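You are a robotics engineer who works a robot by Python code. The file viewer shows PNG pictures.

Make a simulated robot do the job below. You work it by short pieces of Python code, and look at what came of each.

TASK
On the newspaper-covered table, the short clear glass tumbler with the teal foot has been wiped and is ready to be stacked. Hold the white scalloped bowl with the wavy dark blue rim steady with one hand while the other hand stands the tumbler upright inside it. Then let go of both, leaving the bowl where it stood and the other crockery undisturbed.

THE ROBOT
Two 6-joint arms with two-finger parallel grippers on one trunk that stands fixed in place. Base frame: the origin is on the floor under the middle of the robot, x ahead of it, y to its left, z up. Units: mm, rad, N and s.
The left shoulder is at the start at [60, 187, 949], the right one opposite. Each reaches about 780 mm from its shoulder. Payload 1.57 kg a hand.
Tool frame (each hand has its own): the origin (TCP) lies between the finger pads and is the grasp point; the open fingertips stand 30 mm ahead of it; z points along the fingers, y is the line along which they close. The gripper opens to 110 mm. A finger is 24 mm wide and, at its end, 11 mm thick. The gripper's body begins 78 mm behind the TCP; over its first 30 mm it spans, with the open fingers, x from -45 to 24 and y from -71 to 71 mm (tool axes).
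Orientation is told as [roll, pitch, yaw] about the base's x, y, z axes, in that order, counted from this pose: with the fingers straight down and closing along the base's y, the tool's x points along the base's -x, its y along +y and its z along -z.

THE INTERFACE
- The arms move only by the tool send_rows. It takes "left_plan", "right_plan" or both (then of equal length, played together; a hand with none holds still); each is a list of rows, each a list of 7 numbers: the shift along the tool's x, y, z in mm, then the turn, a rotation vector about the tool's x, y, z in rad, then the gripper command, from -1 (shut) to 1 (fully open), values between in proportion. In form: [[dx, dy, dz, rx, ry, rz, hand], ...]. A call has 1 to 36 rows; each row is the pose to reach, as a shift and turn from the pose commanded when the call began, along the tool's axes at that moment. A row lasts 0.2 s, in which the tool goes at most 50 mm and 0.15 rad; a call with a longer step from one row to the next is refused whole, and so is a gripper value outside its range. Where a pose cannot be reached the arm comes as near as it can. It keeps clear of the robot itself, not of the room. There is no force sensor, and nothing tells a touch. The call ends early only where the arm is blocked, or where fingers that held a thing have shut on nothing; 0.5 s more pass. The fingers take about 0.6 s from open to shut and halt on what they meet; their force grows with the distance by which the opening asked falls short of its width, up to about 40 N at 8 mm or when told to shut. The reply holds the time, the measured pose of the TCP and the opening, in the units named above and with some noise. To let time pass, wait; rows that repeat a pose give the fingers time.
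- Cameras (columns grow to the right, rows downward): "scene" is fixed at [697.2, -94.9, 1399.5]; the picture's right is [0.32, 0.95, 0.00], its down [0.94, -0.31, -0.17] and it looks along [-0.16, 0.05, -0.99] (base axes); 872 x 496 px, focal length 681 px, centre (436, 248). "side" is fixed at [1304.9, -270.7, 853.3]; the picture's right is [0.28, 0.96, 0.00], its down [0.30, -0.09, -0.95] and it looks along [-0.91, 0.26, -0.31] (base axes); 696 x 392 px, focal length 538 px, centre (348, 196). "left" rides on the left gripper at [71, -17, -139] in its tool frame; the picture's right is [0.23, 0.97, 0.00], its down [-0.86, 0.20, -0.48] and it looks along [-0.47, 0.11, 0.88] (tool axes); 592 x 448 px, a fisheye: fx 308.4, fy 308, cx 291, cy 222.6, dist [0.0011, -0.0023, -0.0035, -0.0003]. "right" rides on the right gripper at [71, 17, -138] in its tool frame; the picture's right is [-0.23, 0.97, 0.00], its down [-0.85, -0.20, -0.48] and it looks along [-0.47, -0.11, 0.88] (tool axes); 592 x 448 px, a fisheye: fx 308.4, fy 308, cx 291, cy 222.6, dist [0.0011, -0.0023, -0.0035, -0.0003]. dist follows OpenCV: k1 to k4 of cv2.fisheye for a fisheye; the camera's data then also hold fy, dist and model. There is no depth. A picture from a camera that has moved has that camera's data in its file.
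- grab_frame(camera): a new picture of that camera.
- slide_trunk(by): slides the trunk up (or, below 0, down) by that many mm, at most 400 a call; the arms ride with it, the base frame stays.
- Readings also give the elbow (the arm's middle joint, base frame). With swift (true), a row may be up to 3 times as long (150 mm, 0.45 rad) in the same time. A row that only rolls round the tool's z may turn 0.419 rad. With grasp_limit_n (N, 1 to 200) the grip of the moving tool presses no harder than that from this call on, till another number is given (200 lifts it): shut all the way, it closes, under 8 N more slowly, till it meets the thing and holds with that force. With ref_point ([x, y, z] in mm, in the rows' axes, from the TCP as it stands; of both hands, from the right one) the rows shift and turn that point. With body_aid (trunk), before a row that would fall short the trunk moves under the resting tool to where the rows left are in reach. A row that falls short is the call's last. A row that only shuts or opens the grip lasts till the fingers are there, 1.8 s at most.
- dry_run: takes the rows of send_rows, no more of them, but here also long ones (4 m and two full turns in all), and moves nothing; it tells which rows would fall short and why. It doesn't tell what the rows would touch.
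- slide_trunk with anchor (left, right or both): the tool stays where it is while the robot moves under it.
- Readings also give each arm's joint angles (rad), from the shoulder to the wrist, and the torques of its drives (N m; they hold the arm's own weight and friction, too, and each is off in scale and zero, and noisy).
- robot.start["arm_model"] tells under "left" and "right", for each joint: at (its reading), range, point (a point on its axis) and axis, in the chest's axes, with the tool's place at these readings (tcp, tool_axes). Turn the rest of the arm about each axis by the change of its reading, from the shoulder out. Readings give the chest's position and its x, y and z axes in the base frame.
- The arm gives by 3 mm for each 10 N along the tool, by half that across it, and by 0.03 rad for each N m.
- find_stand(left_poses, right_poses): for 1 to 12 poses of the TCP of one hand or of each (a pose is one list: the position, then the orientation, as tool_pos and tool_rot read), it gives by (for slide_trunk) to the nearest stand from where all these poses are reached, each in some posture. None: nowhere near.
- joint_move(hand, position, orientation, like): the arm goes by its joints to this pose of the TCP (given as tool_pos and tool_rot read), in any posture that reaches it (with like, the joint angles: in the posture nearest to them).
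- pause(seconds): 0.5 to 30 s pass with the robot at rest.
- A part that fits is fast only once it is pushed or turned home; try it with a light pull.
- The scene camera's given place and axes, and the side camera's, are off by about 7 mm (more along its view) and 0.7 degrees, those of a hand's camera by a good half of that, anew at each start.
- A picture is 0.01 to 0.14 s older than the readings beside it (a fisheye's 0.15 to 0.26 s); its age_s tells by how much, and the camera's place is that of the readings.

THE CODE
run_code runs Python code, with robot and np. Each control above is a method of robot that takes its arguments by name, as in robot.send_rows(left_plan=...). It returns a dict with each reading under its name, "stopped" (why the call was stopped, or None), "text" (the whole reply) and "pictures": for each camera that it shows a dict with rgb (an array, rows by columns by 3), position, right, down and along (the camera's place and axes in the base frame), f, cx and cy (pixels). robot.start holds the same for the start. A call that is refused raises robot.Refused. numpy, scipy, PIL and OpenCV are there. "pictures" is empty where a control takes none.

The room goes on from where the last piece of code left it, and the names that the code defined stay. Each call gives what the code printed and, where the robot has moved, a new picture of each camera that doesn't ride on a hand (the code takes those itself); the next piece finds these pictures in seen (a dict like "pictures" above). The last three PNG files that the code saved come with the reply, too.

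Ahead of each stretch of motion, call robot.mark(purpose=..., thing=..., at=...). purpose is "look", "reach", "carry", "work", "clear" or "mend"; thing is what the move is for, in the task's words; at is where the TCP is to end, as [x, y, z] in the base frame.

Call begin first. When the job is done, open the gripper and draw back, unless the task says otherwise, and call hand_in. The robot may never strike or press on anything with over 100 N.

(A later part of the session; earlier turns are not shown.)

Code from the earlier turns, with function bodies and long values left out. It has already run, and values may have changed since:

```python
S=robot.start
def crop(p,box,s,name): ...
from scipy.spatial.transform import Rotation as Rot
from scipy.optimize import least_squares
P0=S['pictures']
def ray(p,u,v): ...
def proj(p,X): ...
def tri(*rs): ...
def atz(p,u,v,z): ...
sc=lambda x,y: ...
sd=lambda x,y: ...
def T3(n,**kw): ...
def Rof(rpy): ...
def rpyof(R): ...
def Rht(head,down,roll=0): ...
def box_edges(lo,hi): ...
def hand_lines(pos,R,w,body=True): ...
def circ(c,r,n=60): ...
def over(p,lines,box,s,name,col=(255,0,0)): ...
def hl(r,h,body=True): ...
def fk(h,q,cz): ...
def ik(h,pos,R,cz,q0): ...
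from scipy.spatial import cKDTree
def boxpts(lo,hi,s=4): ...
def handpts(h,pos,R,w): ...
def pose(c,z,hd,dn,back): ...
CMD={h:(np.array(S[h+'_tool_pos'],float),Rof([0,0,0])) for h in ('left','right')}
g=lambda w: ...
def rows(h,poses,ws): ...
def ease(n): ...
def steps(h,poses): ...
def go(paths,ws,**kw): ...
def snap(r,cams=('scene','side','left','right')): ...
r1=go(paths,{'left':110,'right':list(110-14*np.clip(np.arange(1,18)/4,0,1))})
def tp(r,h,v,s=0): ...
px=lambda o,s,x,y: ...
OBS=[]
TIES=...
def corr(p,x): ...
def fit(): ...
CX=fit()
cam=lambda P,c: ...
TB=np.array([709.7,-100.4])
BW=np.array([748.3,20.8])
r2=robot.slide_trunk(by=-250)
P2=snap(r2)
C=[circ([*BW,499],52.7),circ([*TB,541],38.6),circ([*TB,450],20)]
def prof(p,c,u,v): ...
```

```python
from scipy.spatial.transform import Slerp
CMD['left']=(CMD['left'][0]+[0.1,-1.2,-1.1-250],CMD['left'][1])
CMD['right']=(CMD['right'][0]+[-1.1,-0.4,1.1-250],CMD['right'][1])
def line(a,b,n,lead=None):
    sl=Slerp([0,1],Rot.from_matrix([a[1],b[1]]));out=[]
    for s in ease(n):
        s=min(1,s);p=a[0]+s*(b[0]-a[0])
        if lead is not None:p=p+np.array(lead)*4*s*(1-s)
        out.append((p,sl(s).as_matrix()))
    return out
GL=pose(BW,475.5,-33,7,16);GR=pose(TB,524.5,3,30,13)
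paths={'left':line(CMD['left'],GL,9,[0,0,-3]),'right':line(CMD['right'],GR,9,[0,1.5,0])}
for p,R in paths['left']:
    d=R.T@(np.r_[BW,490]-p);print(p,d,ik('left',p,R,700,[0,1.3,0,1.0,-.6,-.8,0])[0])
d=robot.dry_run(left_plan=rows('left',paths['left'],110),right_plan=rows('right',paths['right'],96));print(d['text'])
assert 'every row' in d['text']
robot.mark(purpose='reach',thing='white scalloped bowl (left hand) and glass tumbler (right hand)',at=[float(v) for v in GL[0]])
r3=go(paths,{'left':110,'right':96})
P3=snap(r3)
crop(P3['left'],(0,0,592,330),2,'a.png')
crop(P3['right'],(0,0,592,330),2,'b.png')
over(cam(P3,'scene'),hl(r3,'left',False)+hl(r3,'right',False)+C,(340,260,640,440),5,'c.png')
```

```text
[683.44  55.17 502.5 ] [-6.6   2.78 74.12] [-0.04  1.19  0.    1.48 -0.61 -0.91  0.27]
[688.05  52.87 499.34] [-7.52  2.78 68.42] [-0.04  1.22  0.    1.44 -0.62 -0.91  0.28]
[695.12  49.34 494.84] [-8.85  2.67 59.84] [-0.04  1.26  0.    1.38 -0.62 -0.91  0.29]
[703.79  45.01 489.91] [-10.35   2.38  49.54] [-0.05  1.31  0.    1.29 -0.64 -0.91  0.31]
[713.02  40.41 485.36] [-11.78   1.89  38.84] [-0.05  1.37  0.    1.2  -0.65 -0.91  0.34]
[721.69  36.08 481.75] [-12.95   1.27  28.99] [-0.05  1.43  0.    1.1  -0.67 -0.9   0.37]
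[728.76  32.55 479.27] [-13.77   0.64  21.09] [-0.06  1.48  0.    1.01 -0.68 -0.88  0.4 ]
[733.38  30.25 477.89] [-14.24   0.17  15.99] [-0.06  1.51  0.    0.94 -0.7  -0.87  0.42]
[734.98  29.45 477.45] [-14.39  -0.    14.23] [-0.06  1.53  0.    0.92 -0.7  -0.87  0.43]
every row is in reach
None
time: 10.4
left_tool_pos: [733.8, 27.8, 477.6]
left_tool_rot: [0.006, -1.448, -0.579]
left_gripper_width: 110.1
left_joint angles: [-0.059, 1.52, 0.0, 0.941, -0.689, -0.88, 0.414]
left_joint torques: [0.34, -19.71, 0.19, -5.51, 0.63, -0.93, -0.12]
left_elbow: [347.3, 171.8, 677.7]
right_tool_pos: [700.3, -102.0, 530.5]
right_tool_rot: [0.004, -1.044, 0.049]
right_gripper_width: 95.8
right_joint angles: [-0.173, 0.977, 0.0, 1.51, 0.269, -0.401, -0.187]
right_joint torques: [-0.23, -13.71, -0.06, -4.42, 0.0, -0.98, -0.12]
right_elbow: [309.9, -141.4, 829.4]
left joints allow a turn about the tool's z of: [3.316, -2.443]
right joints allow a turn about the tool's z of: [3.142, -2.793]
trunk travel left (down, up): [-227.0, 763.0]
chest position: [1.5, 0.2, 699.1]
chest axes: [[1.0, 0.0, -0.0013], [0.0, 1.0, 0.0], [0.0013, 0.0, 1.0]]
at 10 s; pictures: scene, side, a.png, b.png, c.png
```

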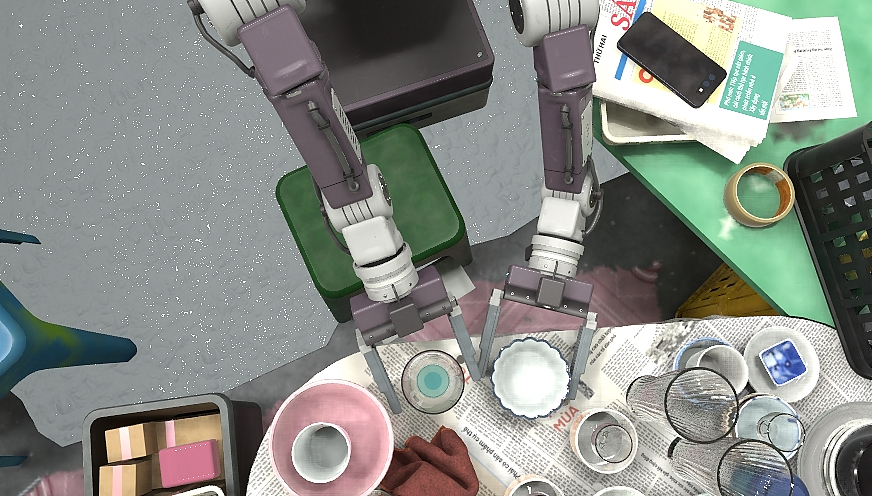

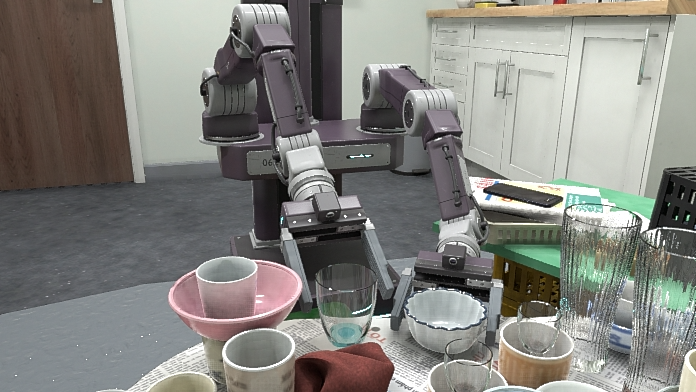

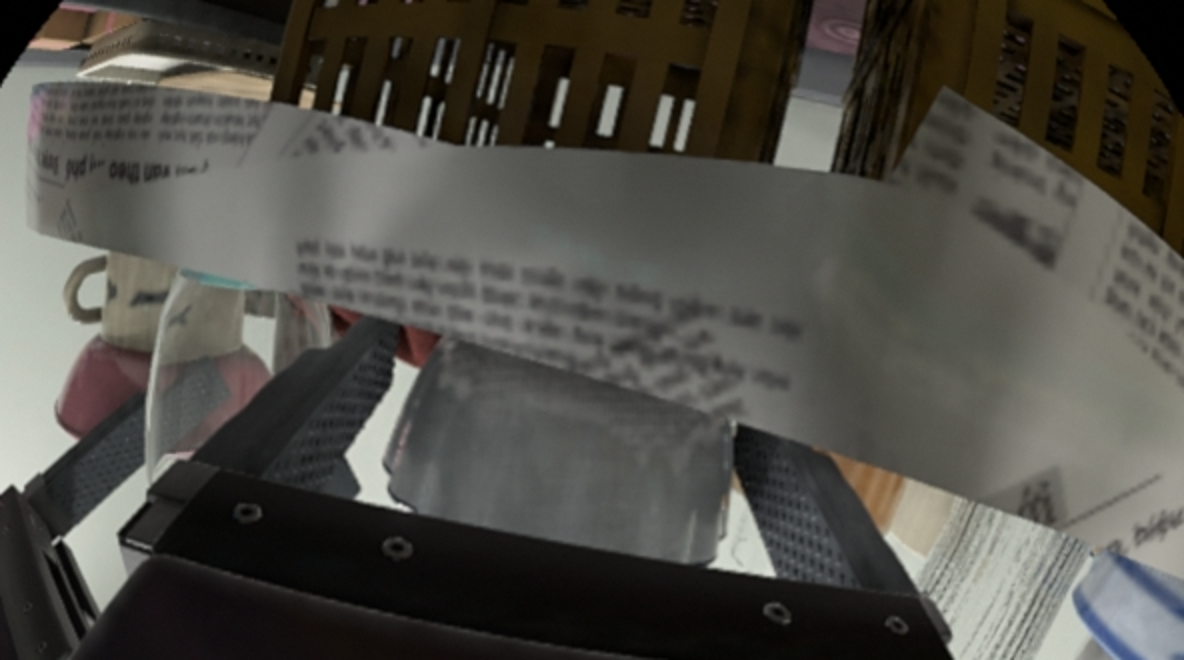

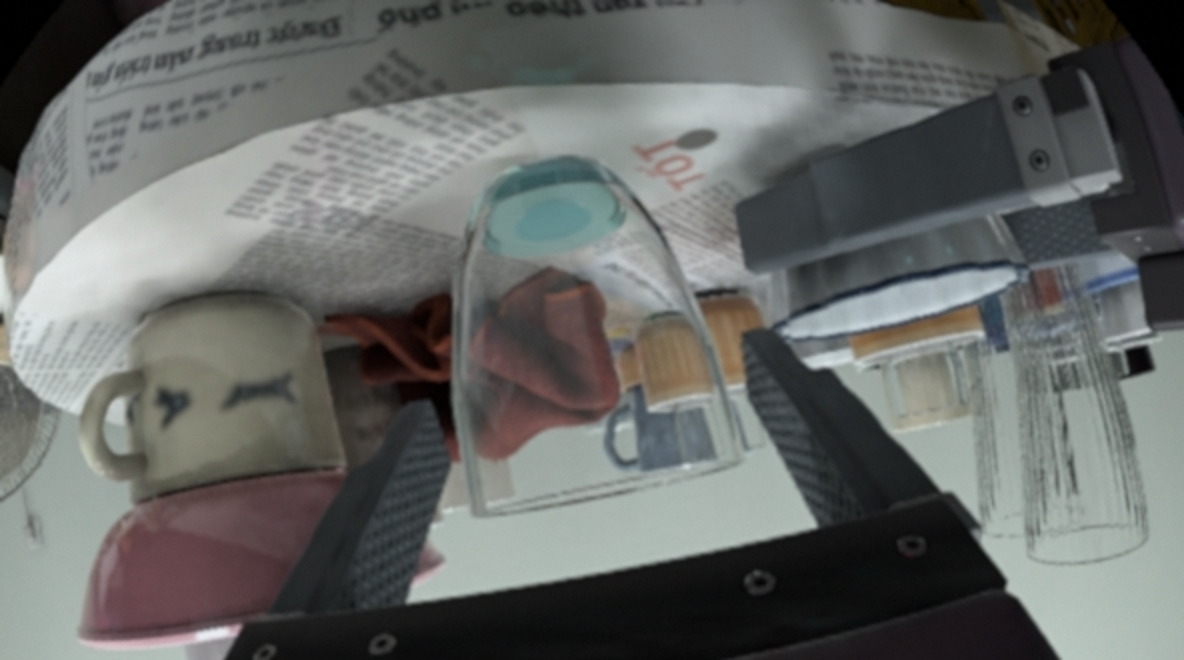

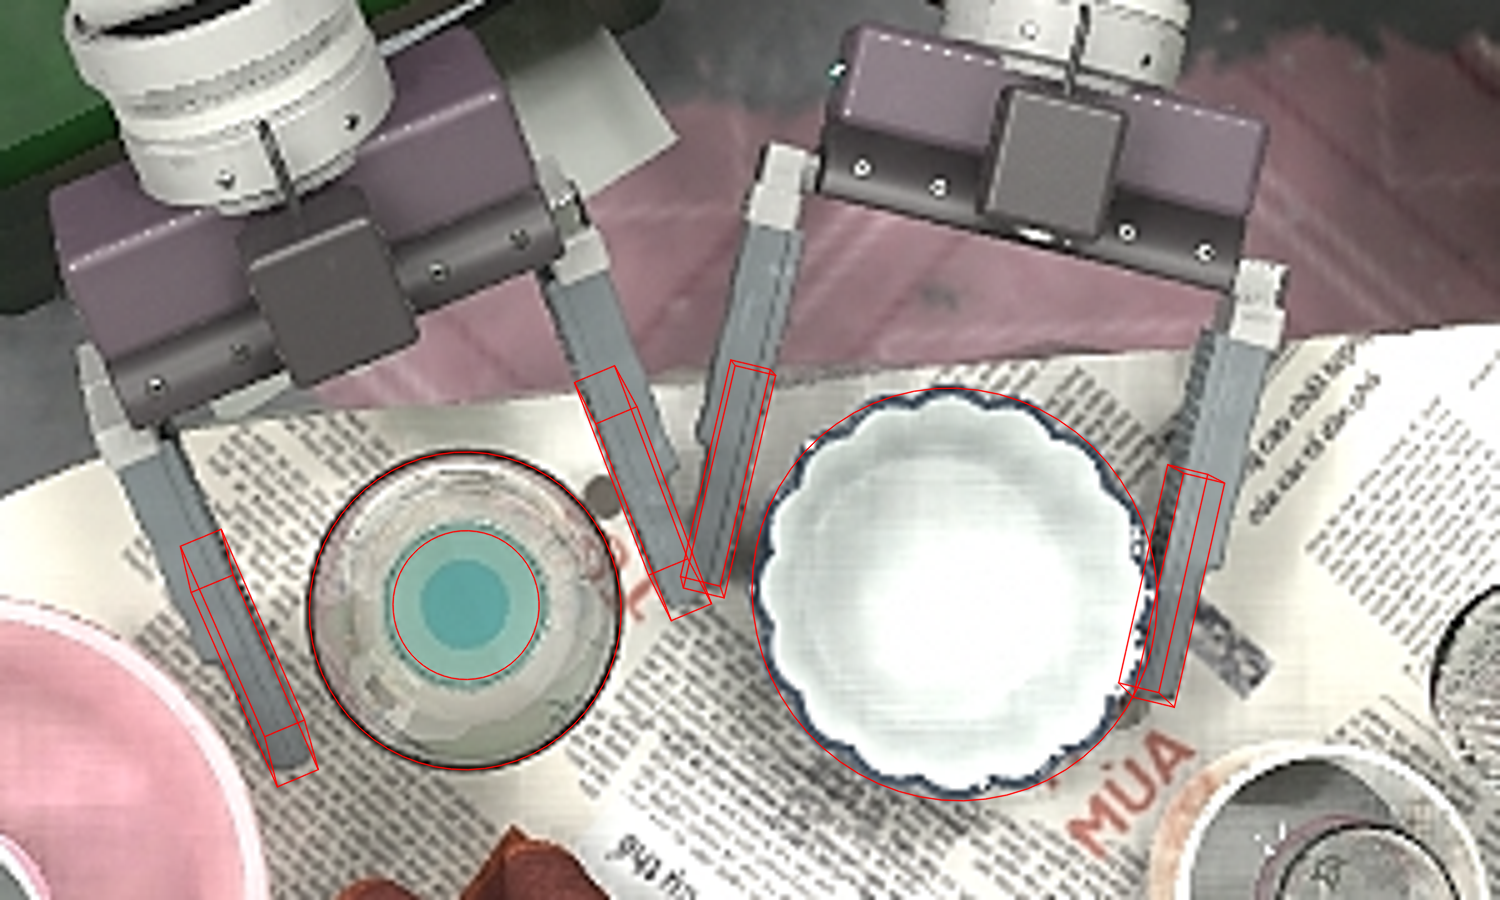

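```python
def sh(h,v): return (CMD[h][0]+CMD[h][1]@np.array(v,float),CMD[h][1])
robot.mark(purpose='reach',thing='white scalloped bowl',at=[float(v) for v in GL[0]])
r4=go({'left':[sh('left',[0,1.6,0])]},{'left':0},grasp_limit_n=12)
robot.mark(purpose='reach',thing='glass tumbler with the teal foot',at=[float(v) for v in GR[0]])
r4=go({'right':[sh('right',[0,0,0])]},{'right':0},grasp_limit_n=14)
P4=snap(r4)
crop(P4['right'],(0,0,592,330),2,'a.png')
over(cam(P4,'side'),C,(260,200,520,370),5.5,'b.png')
over(cam(P4,'scene'),C,(340,260,640,440),5,'c.png')
```

```text
None
time: 11.7
left_tool_pos: [734.8, 30.4, 477.8]
left_tool_rot: [-0.01, -1.444, -0.566]
left_gripper_width: 95.7
left_joint angles: [-0.054, 1.517, 0.0, 0.941, -0.696, -0.876, 0.421]
left_joint torques: [0.33, -19.31, 0.38, -6.5, 0.55, -1.05, -0.08]
left_elbow: [346.0, 172.5, 680.3]
right_tool_pos: [700.2, -102.0, 530.5]
right_tool_rot: [0.004, -1.044, 0.049]
right_gripper_width: 95.8
right_joint angles: [-0.173, 0.977, 0.0, 1.51, 0.269, -0.401, -0.187]
right_joint torques: [-0.26, -14.14, -0.03, -4.22, -0.03, -1.03, -0.09]
right_elbow: [309.9, -141.4, 829.4]
left joints allow a turn about the tool's z of: [3.316, -2.443]
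trunk travel left (down, up): [-227.0, 763.0]
chest position: [1.5, 0.2, 699.1]
chest axes: [[1.0, 0.0, -0.0012], [0.0, 1.0, 0.0], [0.0012, 0.0, 1.0]]
None
time: 13.5
left_tool_pos: [735.2, 30.5, 477.8]
left_tool_rot: [-0.012, -1.443, -0.562]
left_gripper_width: 95.6
left_joint angles: [-0.054, 1.517, 0.0, 0.939, -0.698, -0.873, 0.424]
left_joint torques: [0.47, -20.24, 0.38, -6.36, 0.64, -1.13, -0.15]
left_elbow: [346.0, 172.5, 680.3]
right_tool_pos: [700.0, -102.4, 530.5]
right_tool_rot: [-0.006, -1.043, 0.058]
right_gripper_width: 78.3
right_joint angles: [-0.173, 0.977, 0.0, 1.511, 0.274, -0.4, -0.195]
right_joint torques: [0.26, -14.56, -0.17, -4.6, -0.11, -1.07, -0.07]
right_elbow: [309.7, -143.5, 827.9]
right joints allow a turn about the tool's z of: [3.142, -2.793]
trunk travel left (down, up): [-227.0, 763.0]
chest position: [1.5, 0.2, 699.1]
chest axes: [[1.0, 0.0, -0.0014], [0.0, 1.0, 0.0], [0.0014, 0.0, 1.0]]
at 14 s; pictures: scene, side, a.png, b.png, c.png
```

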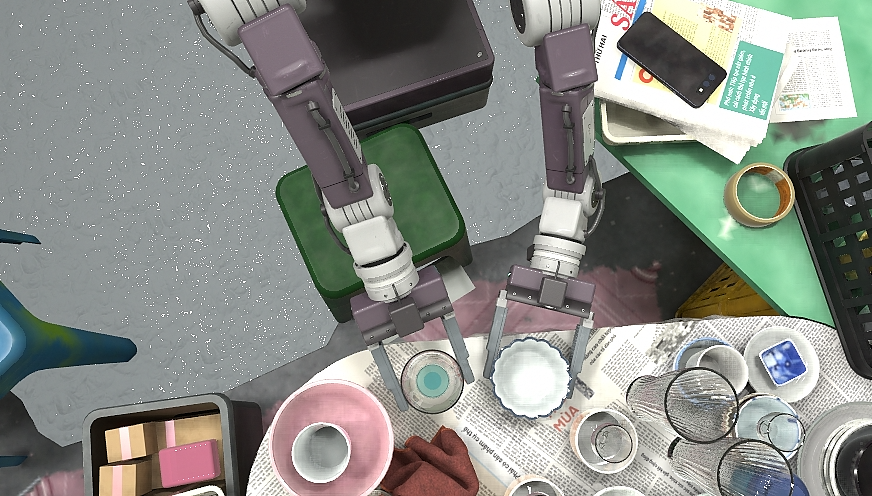

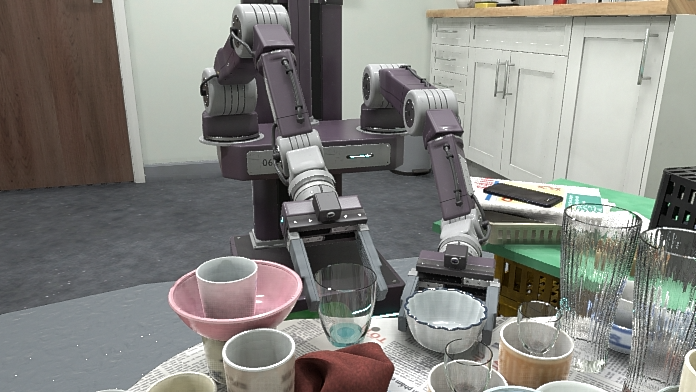

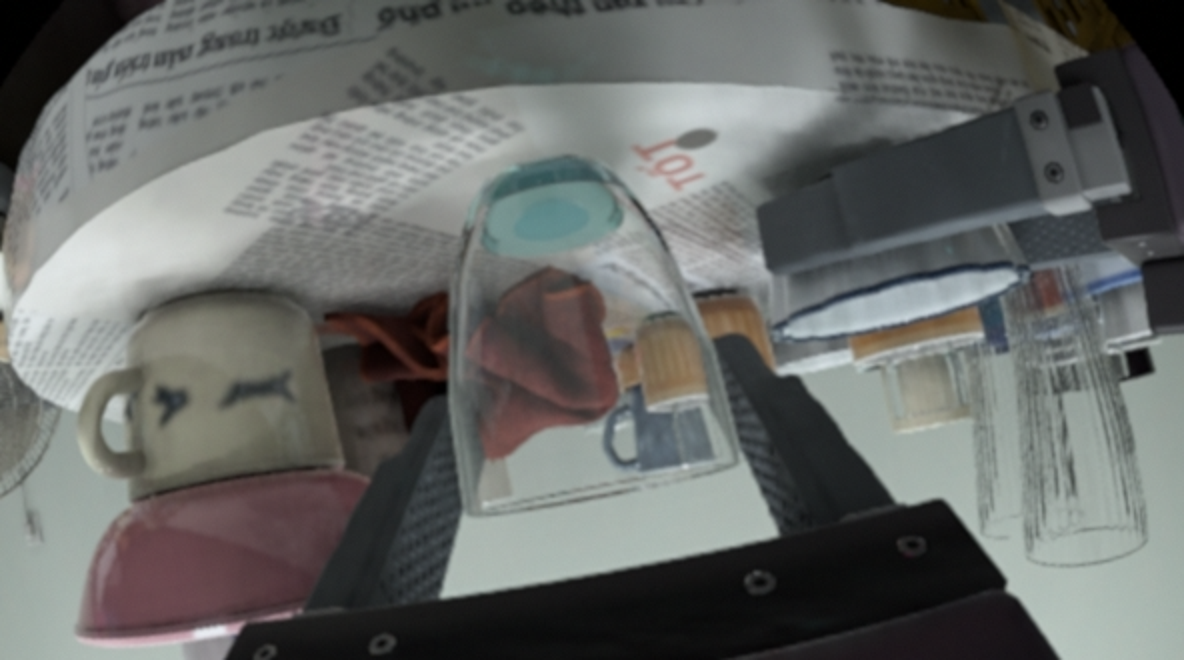

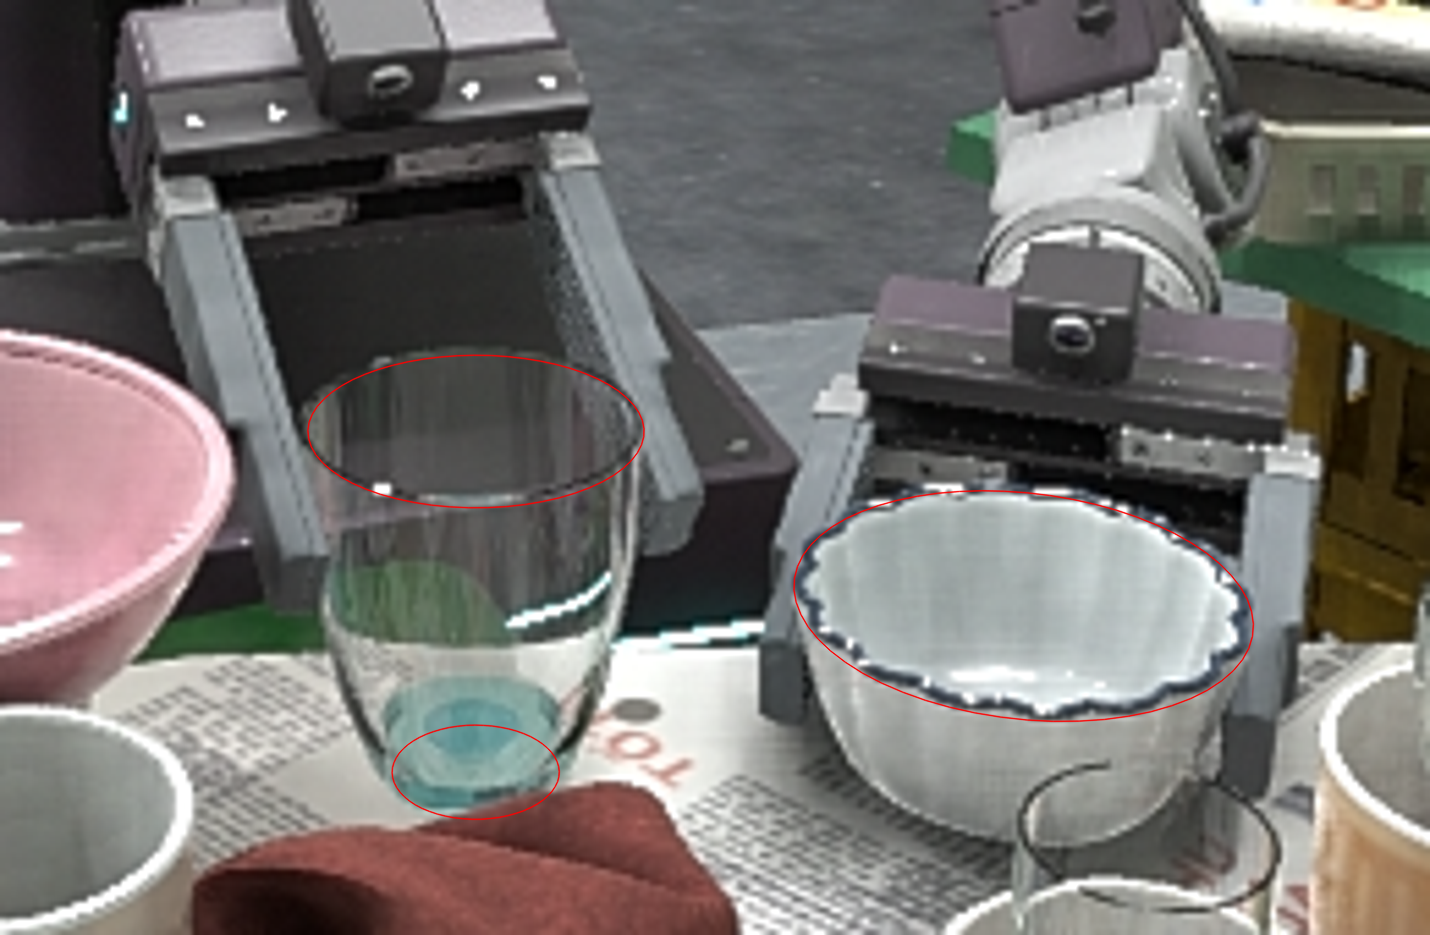

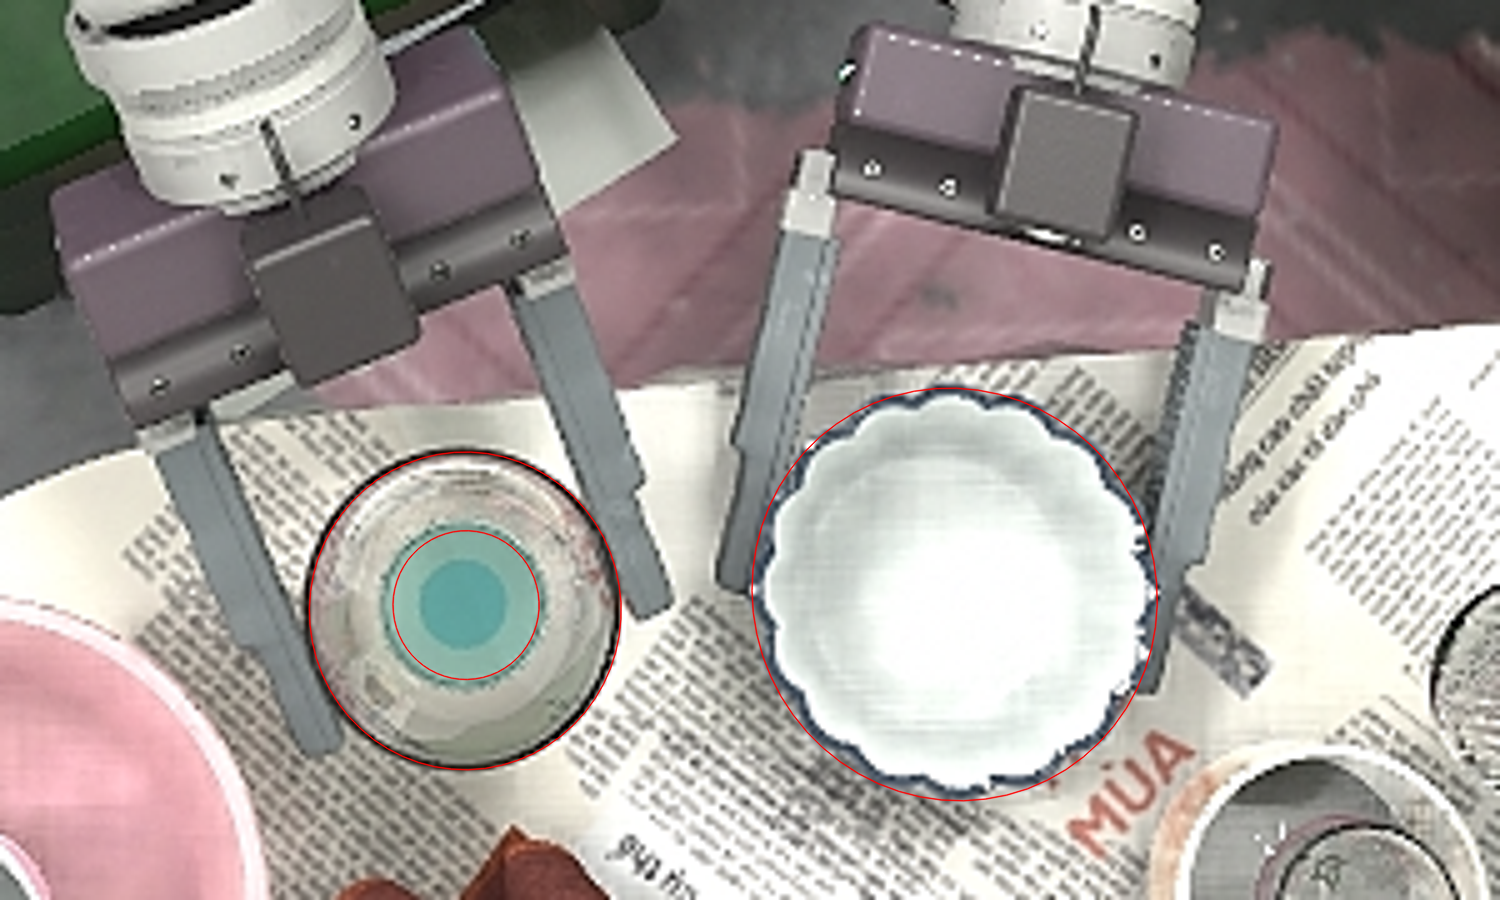

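```python
p0,Rg=CMD['right'];T0=np.r_[TB+[-0.4,-0.6],0];B0=np.r_[BW+[0,0.3],0]
def held(s,z,turn=30):
    Rz=Rot.from_euler('z',turn*s,degrees=True).as_matrix()
    return (T0+s*(B0-T0)+Rz@(p0-T0)+[0,0,z],Rz@Rg)
path=[]
for t in ease(17):
    s=3*(1-t)*t*t+t**3;z=95*(3*(1-t)**2*t+3*(1-t)*t*t)+20*t**3
    path.append(held(s,z))
trL=cKDTree(handpts('left',*CMD['left'],96))
q=np.array(r4['right_joint angles'])
for p,R in path+[held(1,6)]:
    q,e=ik('right',p,R,699,q);print(p,round(trL.query(handpts('right',p,R,78))[0].min(),1),q,round(e,2))
print(steps('right',path))
d=robot.dry_run(right_plan=rows('right',path+[held(1,5)],0));print(d['text'])
assert 'every row' in d['text']
robot.mark(purpose='carry',thing='glass tumbler with the teal foot',at=[float(v) for v in held(1,7)[0]])
r5=go({'right':path},{'right':0})
P5=snap(r5)
C5=[circ([*BW,499.5],52.7),circ([*BW,561.5],38.6)]
crop(P5['right'],(0,0,592,330),2,'a.png')
over(cam(P5,'side'),C5,(290,200,550,370),5.5,'b.png')
over(cam(P5,'scene'),C5,(340,260,640,440),5,'c.png')
```

```text
[ 698.47 -100.96  533.41] 29.3 [-0.17  0.97  0.    1.51  0.27 -0.39 -0.19] 0.0
[ 698.59 -100.6   540.3 ] 34.4 [-0.17  0.95  0.    1.52  0.28 -0.38 -0.2 ] 0.0
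[699.08 -99.13 550.75] 42.7 [-0.17  0.93  0.    1.52  0.28 -0.36 -0.21] 0.0
[700.28 -95.56 563.38] 53.1 [-0.17  0.9   0.    1.51  0.26 -0.32 -0.2 ] 0.0
[702.48 -89.03 576.53] 64.3 [-0.17  0.88  0.    1.49  0.2  -0.28 -0.16] 0.0
[705.83 -79.12 588.52] 74.8 [-0.17  0.86  0.    1.46  0.07 -0.23 -0.06] 0.0
[710.28 -66.07 597.87] 82.7 [-0.17  0.86  0.    1.42 -0.18 -0.19  0.16] 0.0
[715.54 -50.79 603.51] 85.3 [-0.17  0.88  0.    1.35 -0.6  -0.17  0.54] 0.0
[721.12 -34.7  604.9 ] 79.0 [-0.17  0.91  0.    1.28 -1.06 -0.18  0.96] 0.0
[726.48 -19.39 602.08] 71.7 [-0.17  0.96  0.    1.19 -1.37 -0.22  1.24] 0.0
[731.09  -6.3  595.65] 63.6 [-0.17  1.01  0.    1.11 -1.55 -0.27  1.39] 0.0
[734.62   3.66 586.66] 54.4 [-0.17  1.07  0.    1.04 -1.64 -0.3   1.46] 0.0
[736.96  10.22 576.49] 45.1 [-0.17  1.11  0.    0.98 -1.68 -0.33  1.48] 0.0
[738.24  13.81 566.58] 37.3 [-0.17  1.15  0.    0.95 -1.68 -0.34  1.48] 0.0
[738.76  15.3  558.34] 32.1 [-0.17  1.17  0.    0.93 -1.66 -0.35  1.45] 0.0
[738.9   15.66 552.9 ] 28.8 [-0.17  1.18  0.    0.92 -1.64 -0.35  1.43] 0.0
[738.9   15.69 551.  ] 27.7 [-0.17  1.19  0.    0.92 -1.63 -0.35  1.42] 0.0
[738.9   15.69 537.  ] 19.9 [-0.17  1.22  0.    0.91 -1.57 -0.35  1.36] 0.0
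(np.float64(17.113573852973545), 0.07226175086266855)
every row is in reach
None
time: 17.2
left_tool_pos: [735.2, 30.6, 477.8]
left_tool_rot: [-0.012, -1.443, -0.562]
left_gripper_width: 95.6
left_joint angles: [-0.054, 1.517, 0.0, 0.939, -0.698, -0.874, 0.422]
left_joint torques: [0.2, -20.17, 0.33, -6.57, 0.56, -1.05, -0.06]
left_elbow: [346.0, 172.5, 680.3]
right_tool_pos: [738.9, 16.3, 550.8]
right_tool_rot: [-0.003, -1.046, 0.578]
right_gripper_width: 78.2
right_joint angles: [-0.176, 1.185, 0.0, 0.942, -1.578, -0.342, 1.368]
right_joint torques: [-0.29, -16.32, -0.06, -5.41, 0.55, -0.25, -0.1]
right_elbow: [332.6, -140.4, 773.5]
right joints allow a turn about the tool's z of: [1.571, -4.363]
trunk travel left (down, up): [-227.0, 763.0]
chest position: [1.7, 0.3, 699.1]
chest axes: [[1.0, 0.0, -0.0015], [0.0, 1.0, -0.0001], [0.0015, 0.0001, 1.0]]
at 17 s; pictures: scene, side, a.png, b.png, c.png
```

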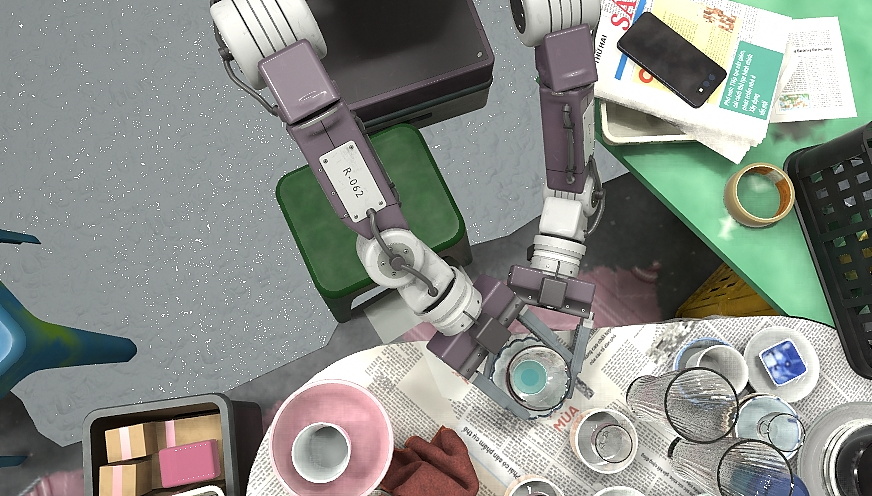

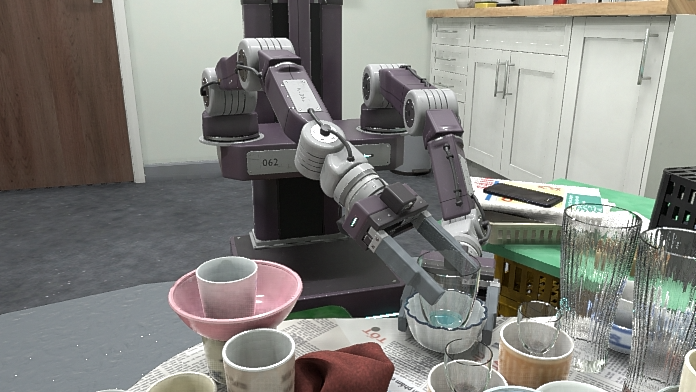

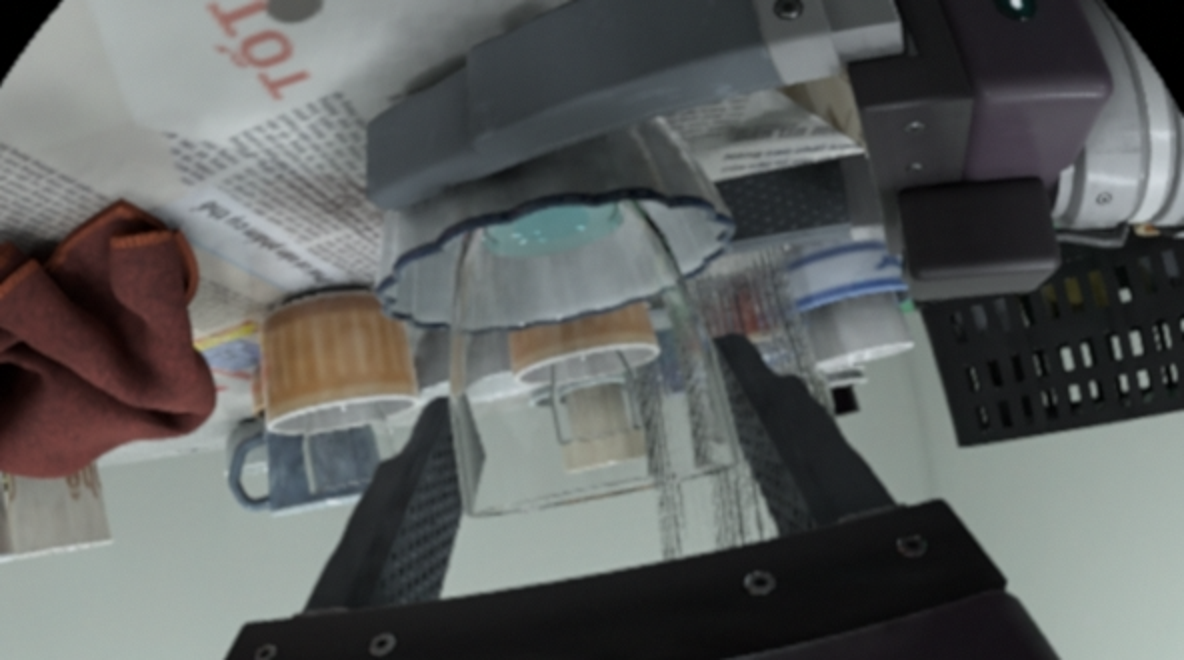

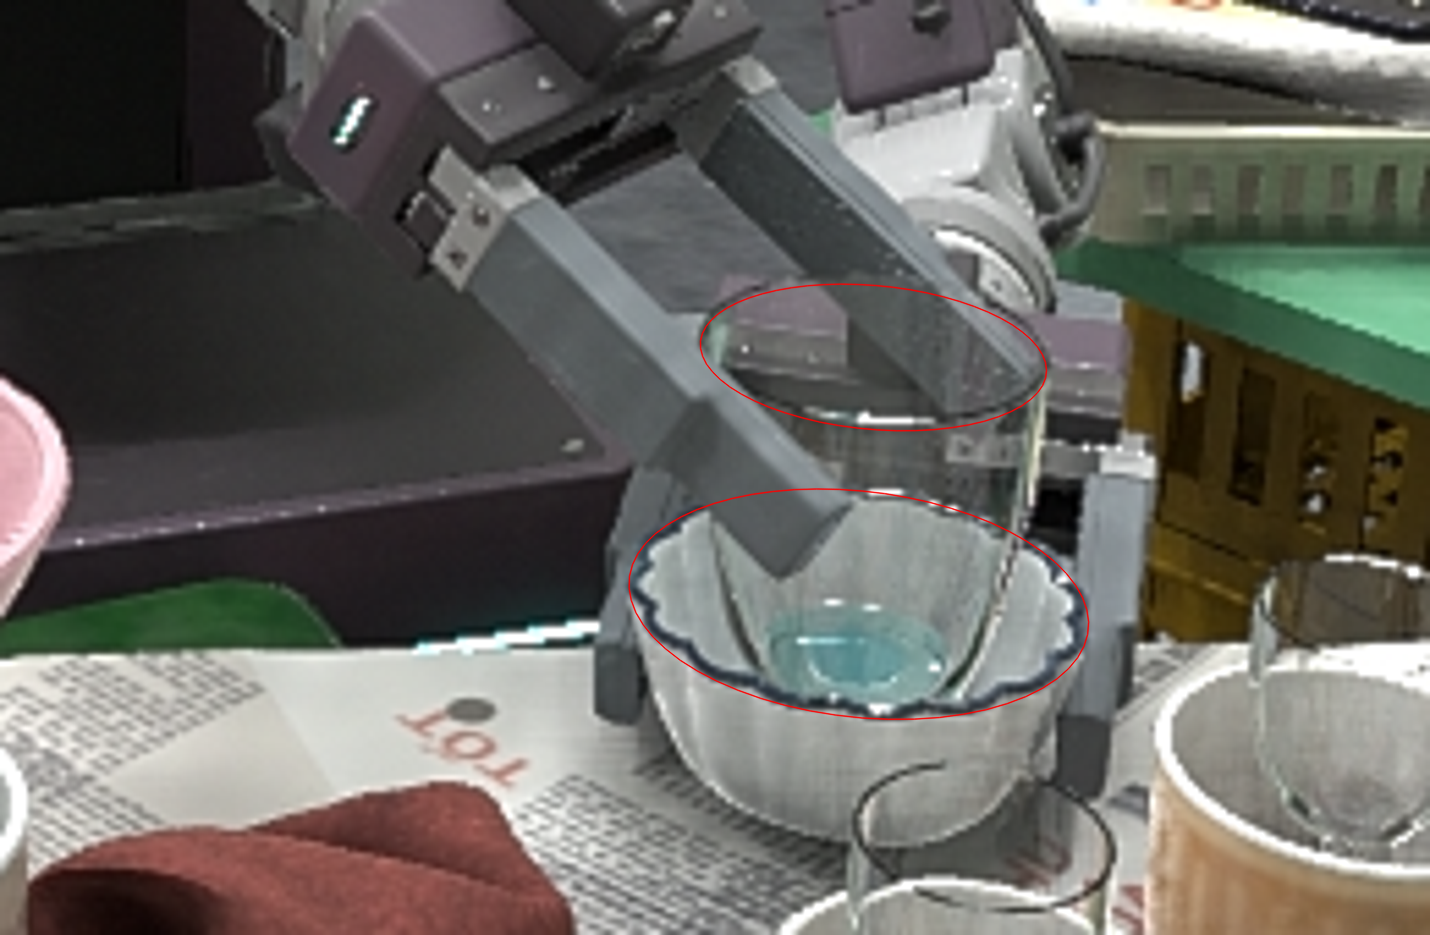

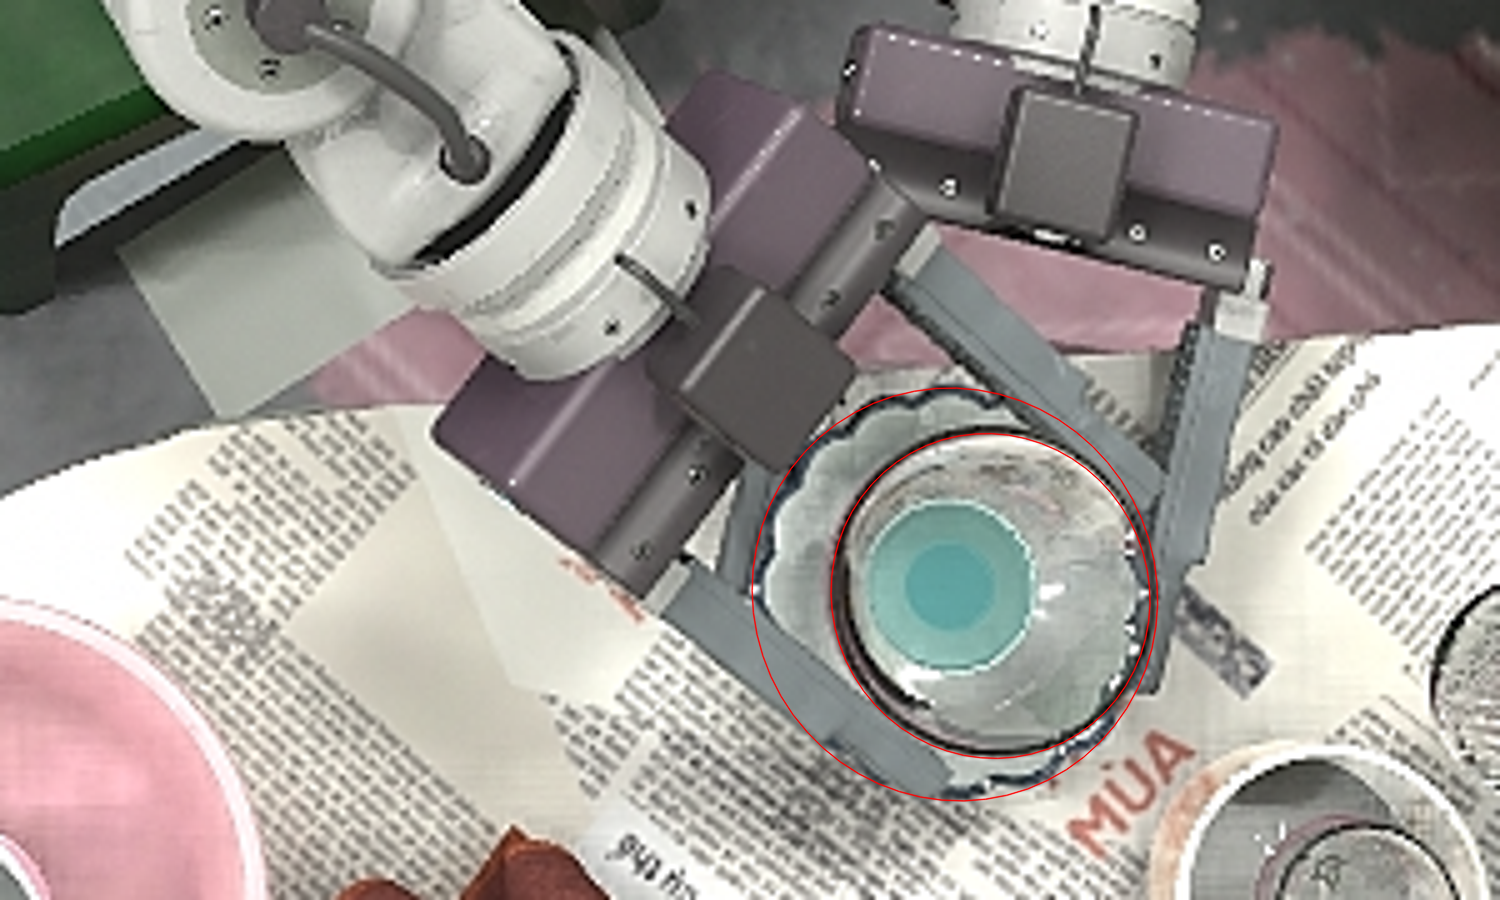

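```python
tgt=held(1,5.5);tgt=(tgt[0]+[0.8,-0.2,0],tgt[1])
r6=go({'right':line(CMD['right'],tgt,5)},{'right':0})
P6=snap(r6)
print(tgt[0])
C6=[circ([*BW,499.5],52.7),circ([*BW,561.5-14.5],38.6)]
a=np.hstack([P5['right']['rgb'][70:290,180:420],P6['right']['rgb'][70:290,180:420]]);crop(a,(0,0,480,220),3.2,'a.png')
over(cam(P6,'side'),C6,(290,200,550,370),5.5,'b.png')
over(cam(P6,'scene'),C6,(340,260,640,440),5,'c.png')
```

```text
None
time: 18.5
left_tool_pos: [735.2, 30.5, 477.8]
left_tool_rot: [-0.007, -1.443, -0.568]
left_gripper_width: 95.6
left_joint angles: [-0.056, 1.518, 0.0, 0.937, -0.698, -0.873, 0.422]
left_joint torques: [0.24, -20.22, 0.25, -6.87, 0.62, -1.13, -0.04]
left_elbow: [346.0, 172.5, 680.3]
right_tool_pos: [739.6, 17.0, 537.4]
right_tool_rot: [-0.001, -1.051, 0.576]
right_gripper_width: 78.3
right_joint angles: [-0.175, 1.225, 0.0, 0.911, -1.541, -0.344, 1.33]
right_joint torques: [0.76, -13.28, -0.04, -3.91, 0.14, 0.25, -0.11]
right_elbow: [332.8, -139.3, 763.1]
right joints allow a turn about the tool's z of: [1.571, -4.363]
trunk travel left (down, up): [-227.0, 763.0]
chest position: [1.4, 0.3, 699.2]
chest axes: [[1.0, 0.0001, -0.0011], [-0.0001, 1.0, -0.0002], [0.0011, 0.0002, 1.0]]
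[739.7   15.49 536.5 ]
at 18 s; pictures: scene, side, a.png, b.png, c.png
```

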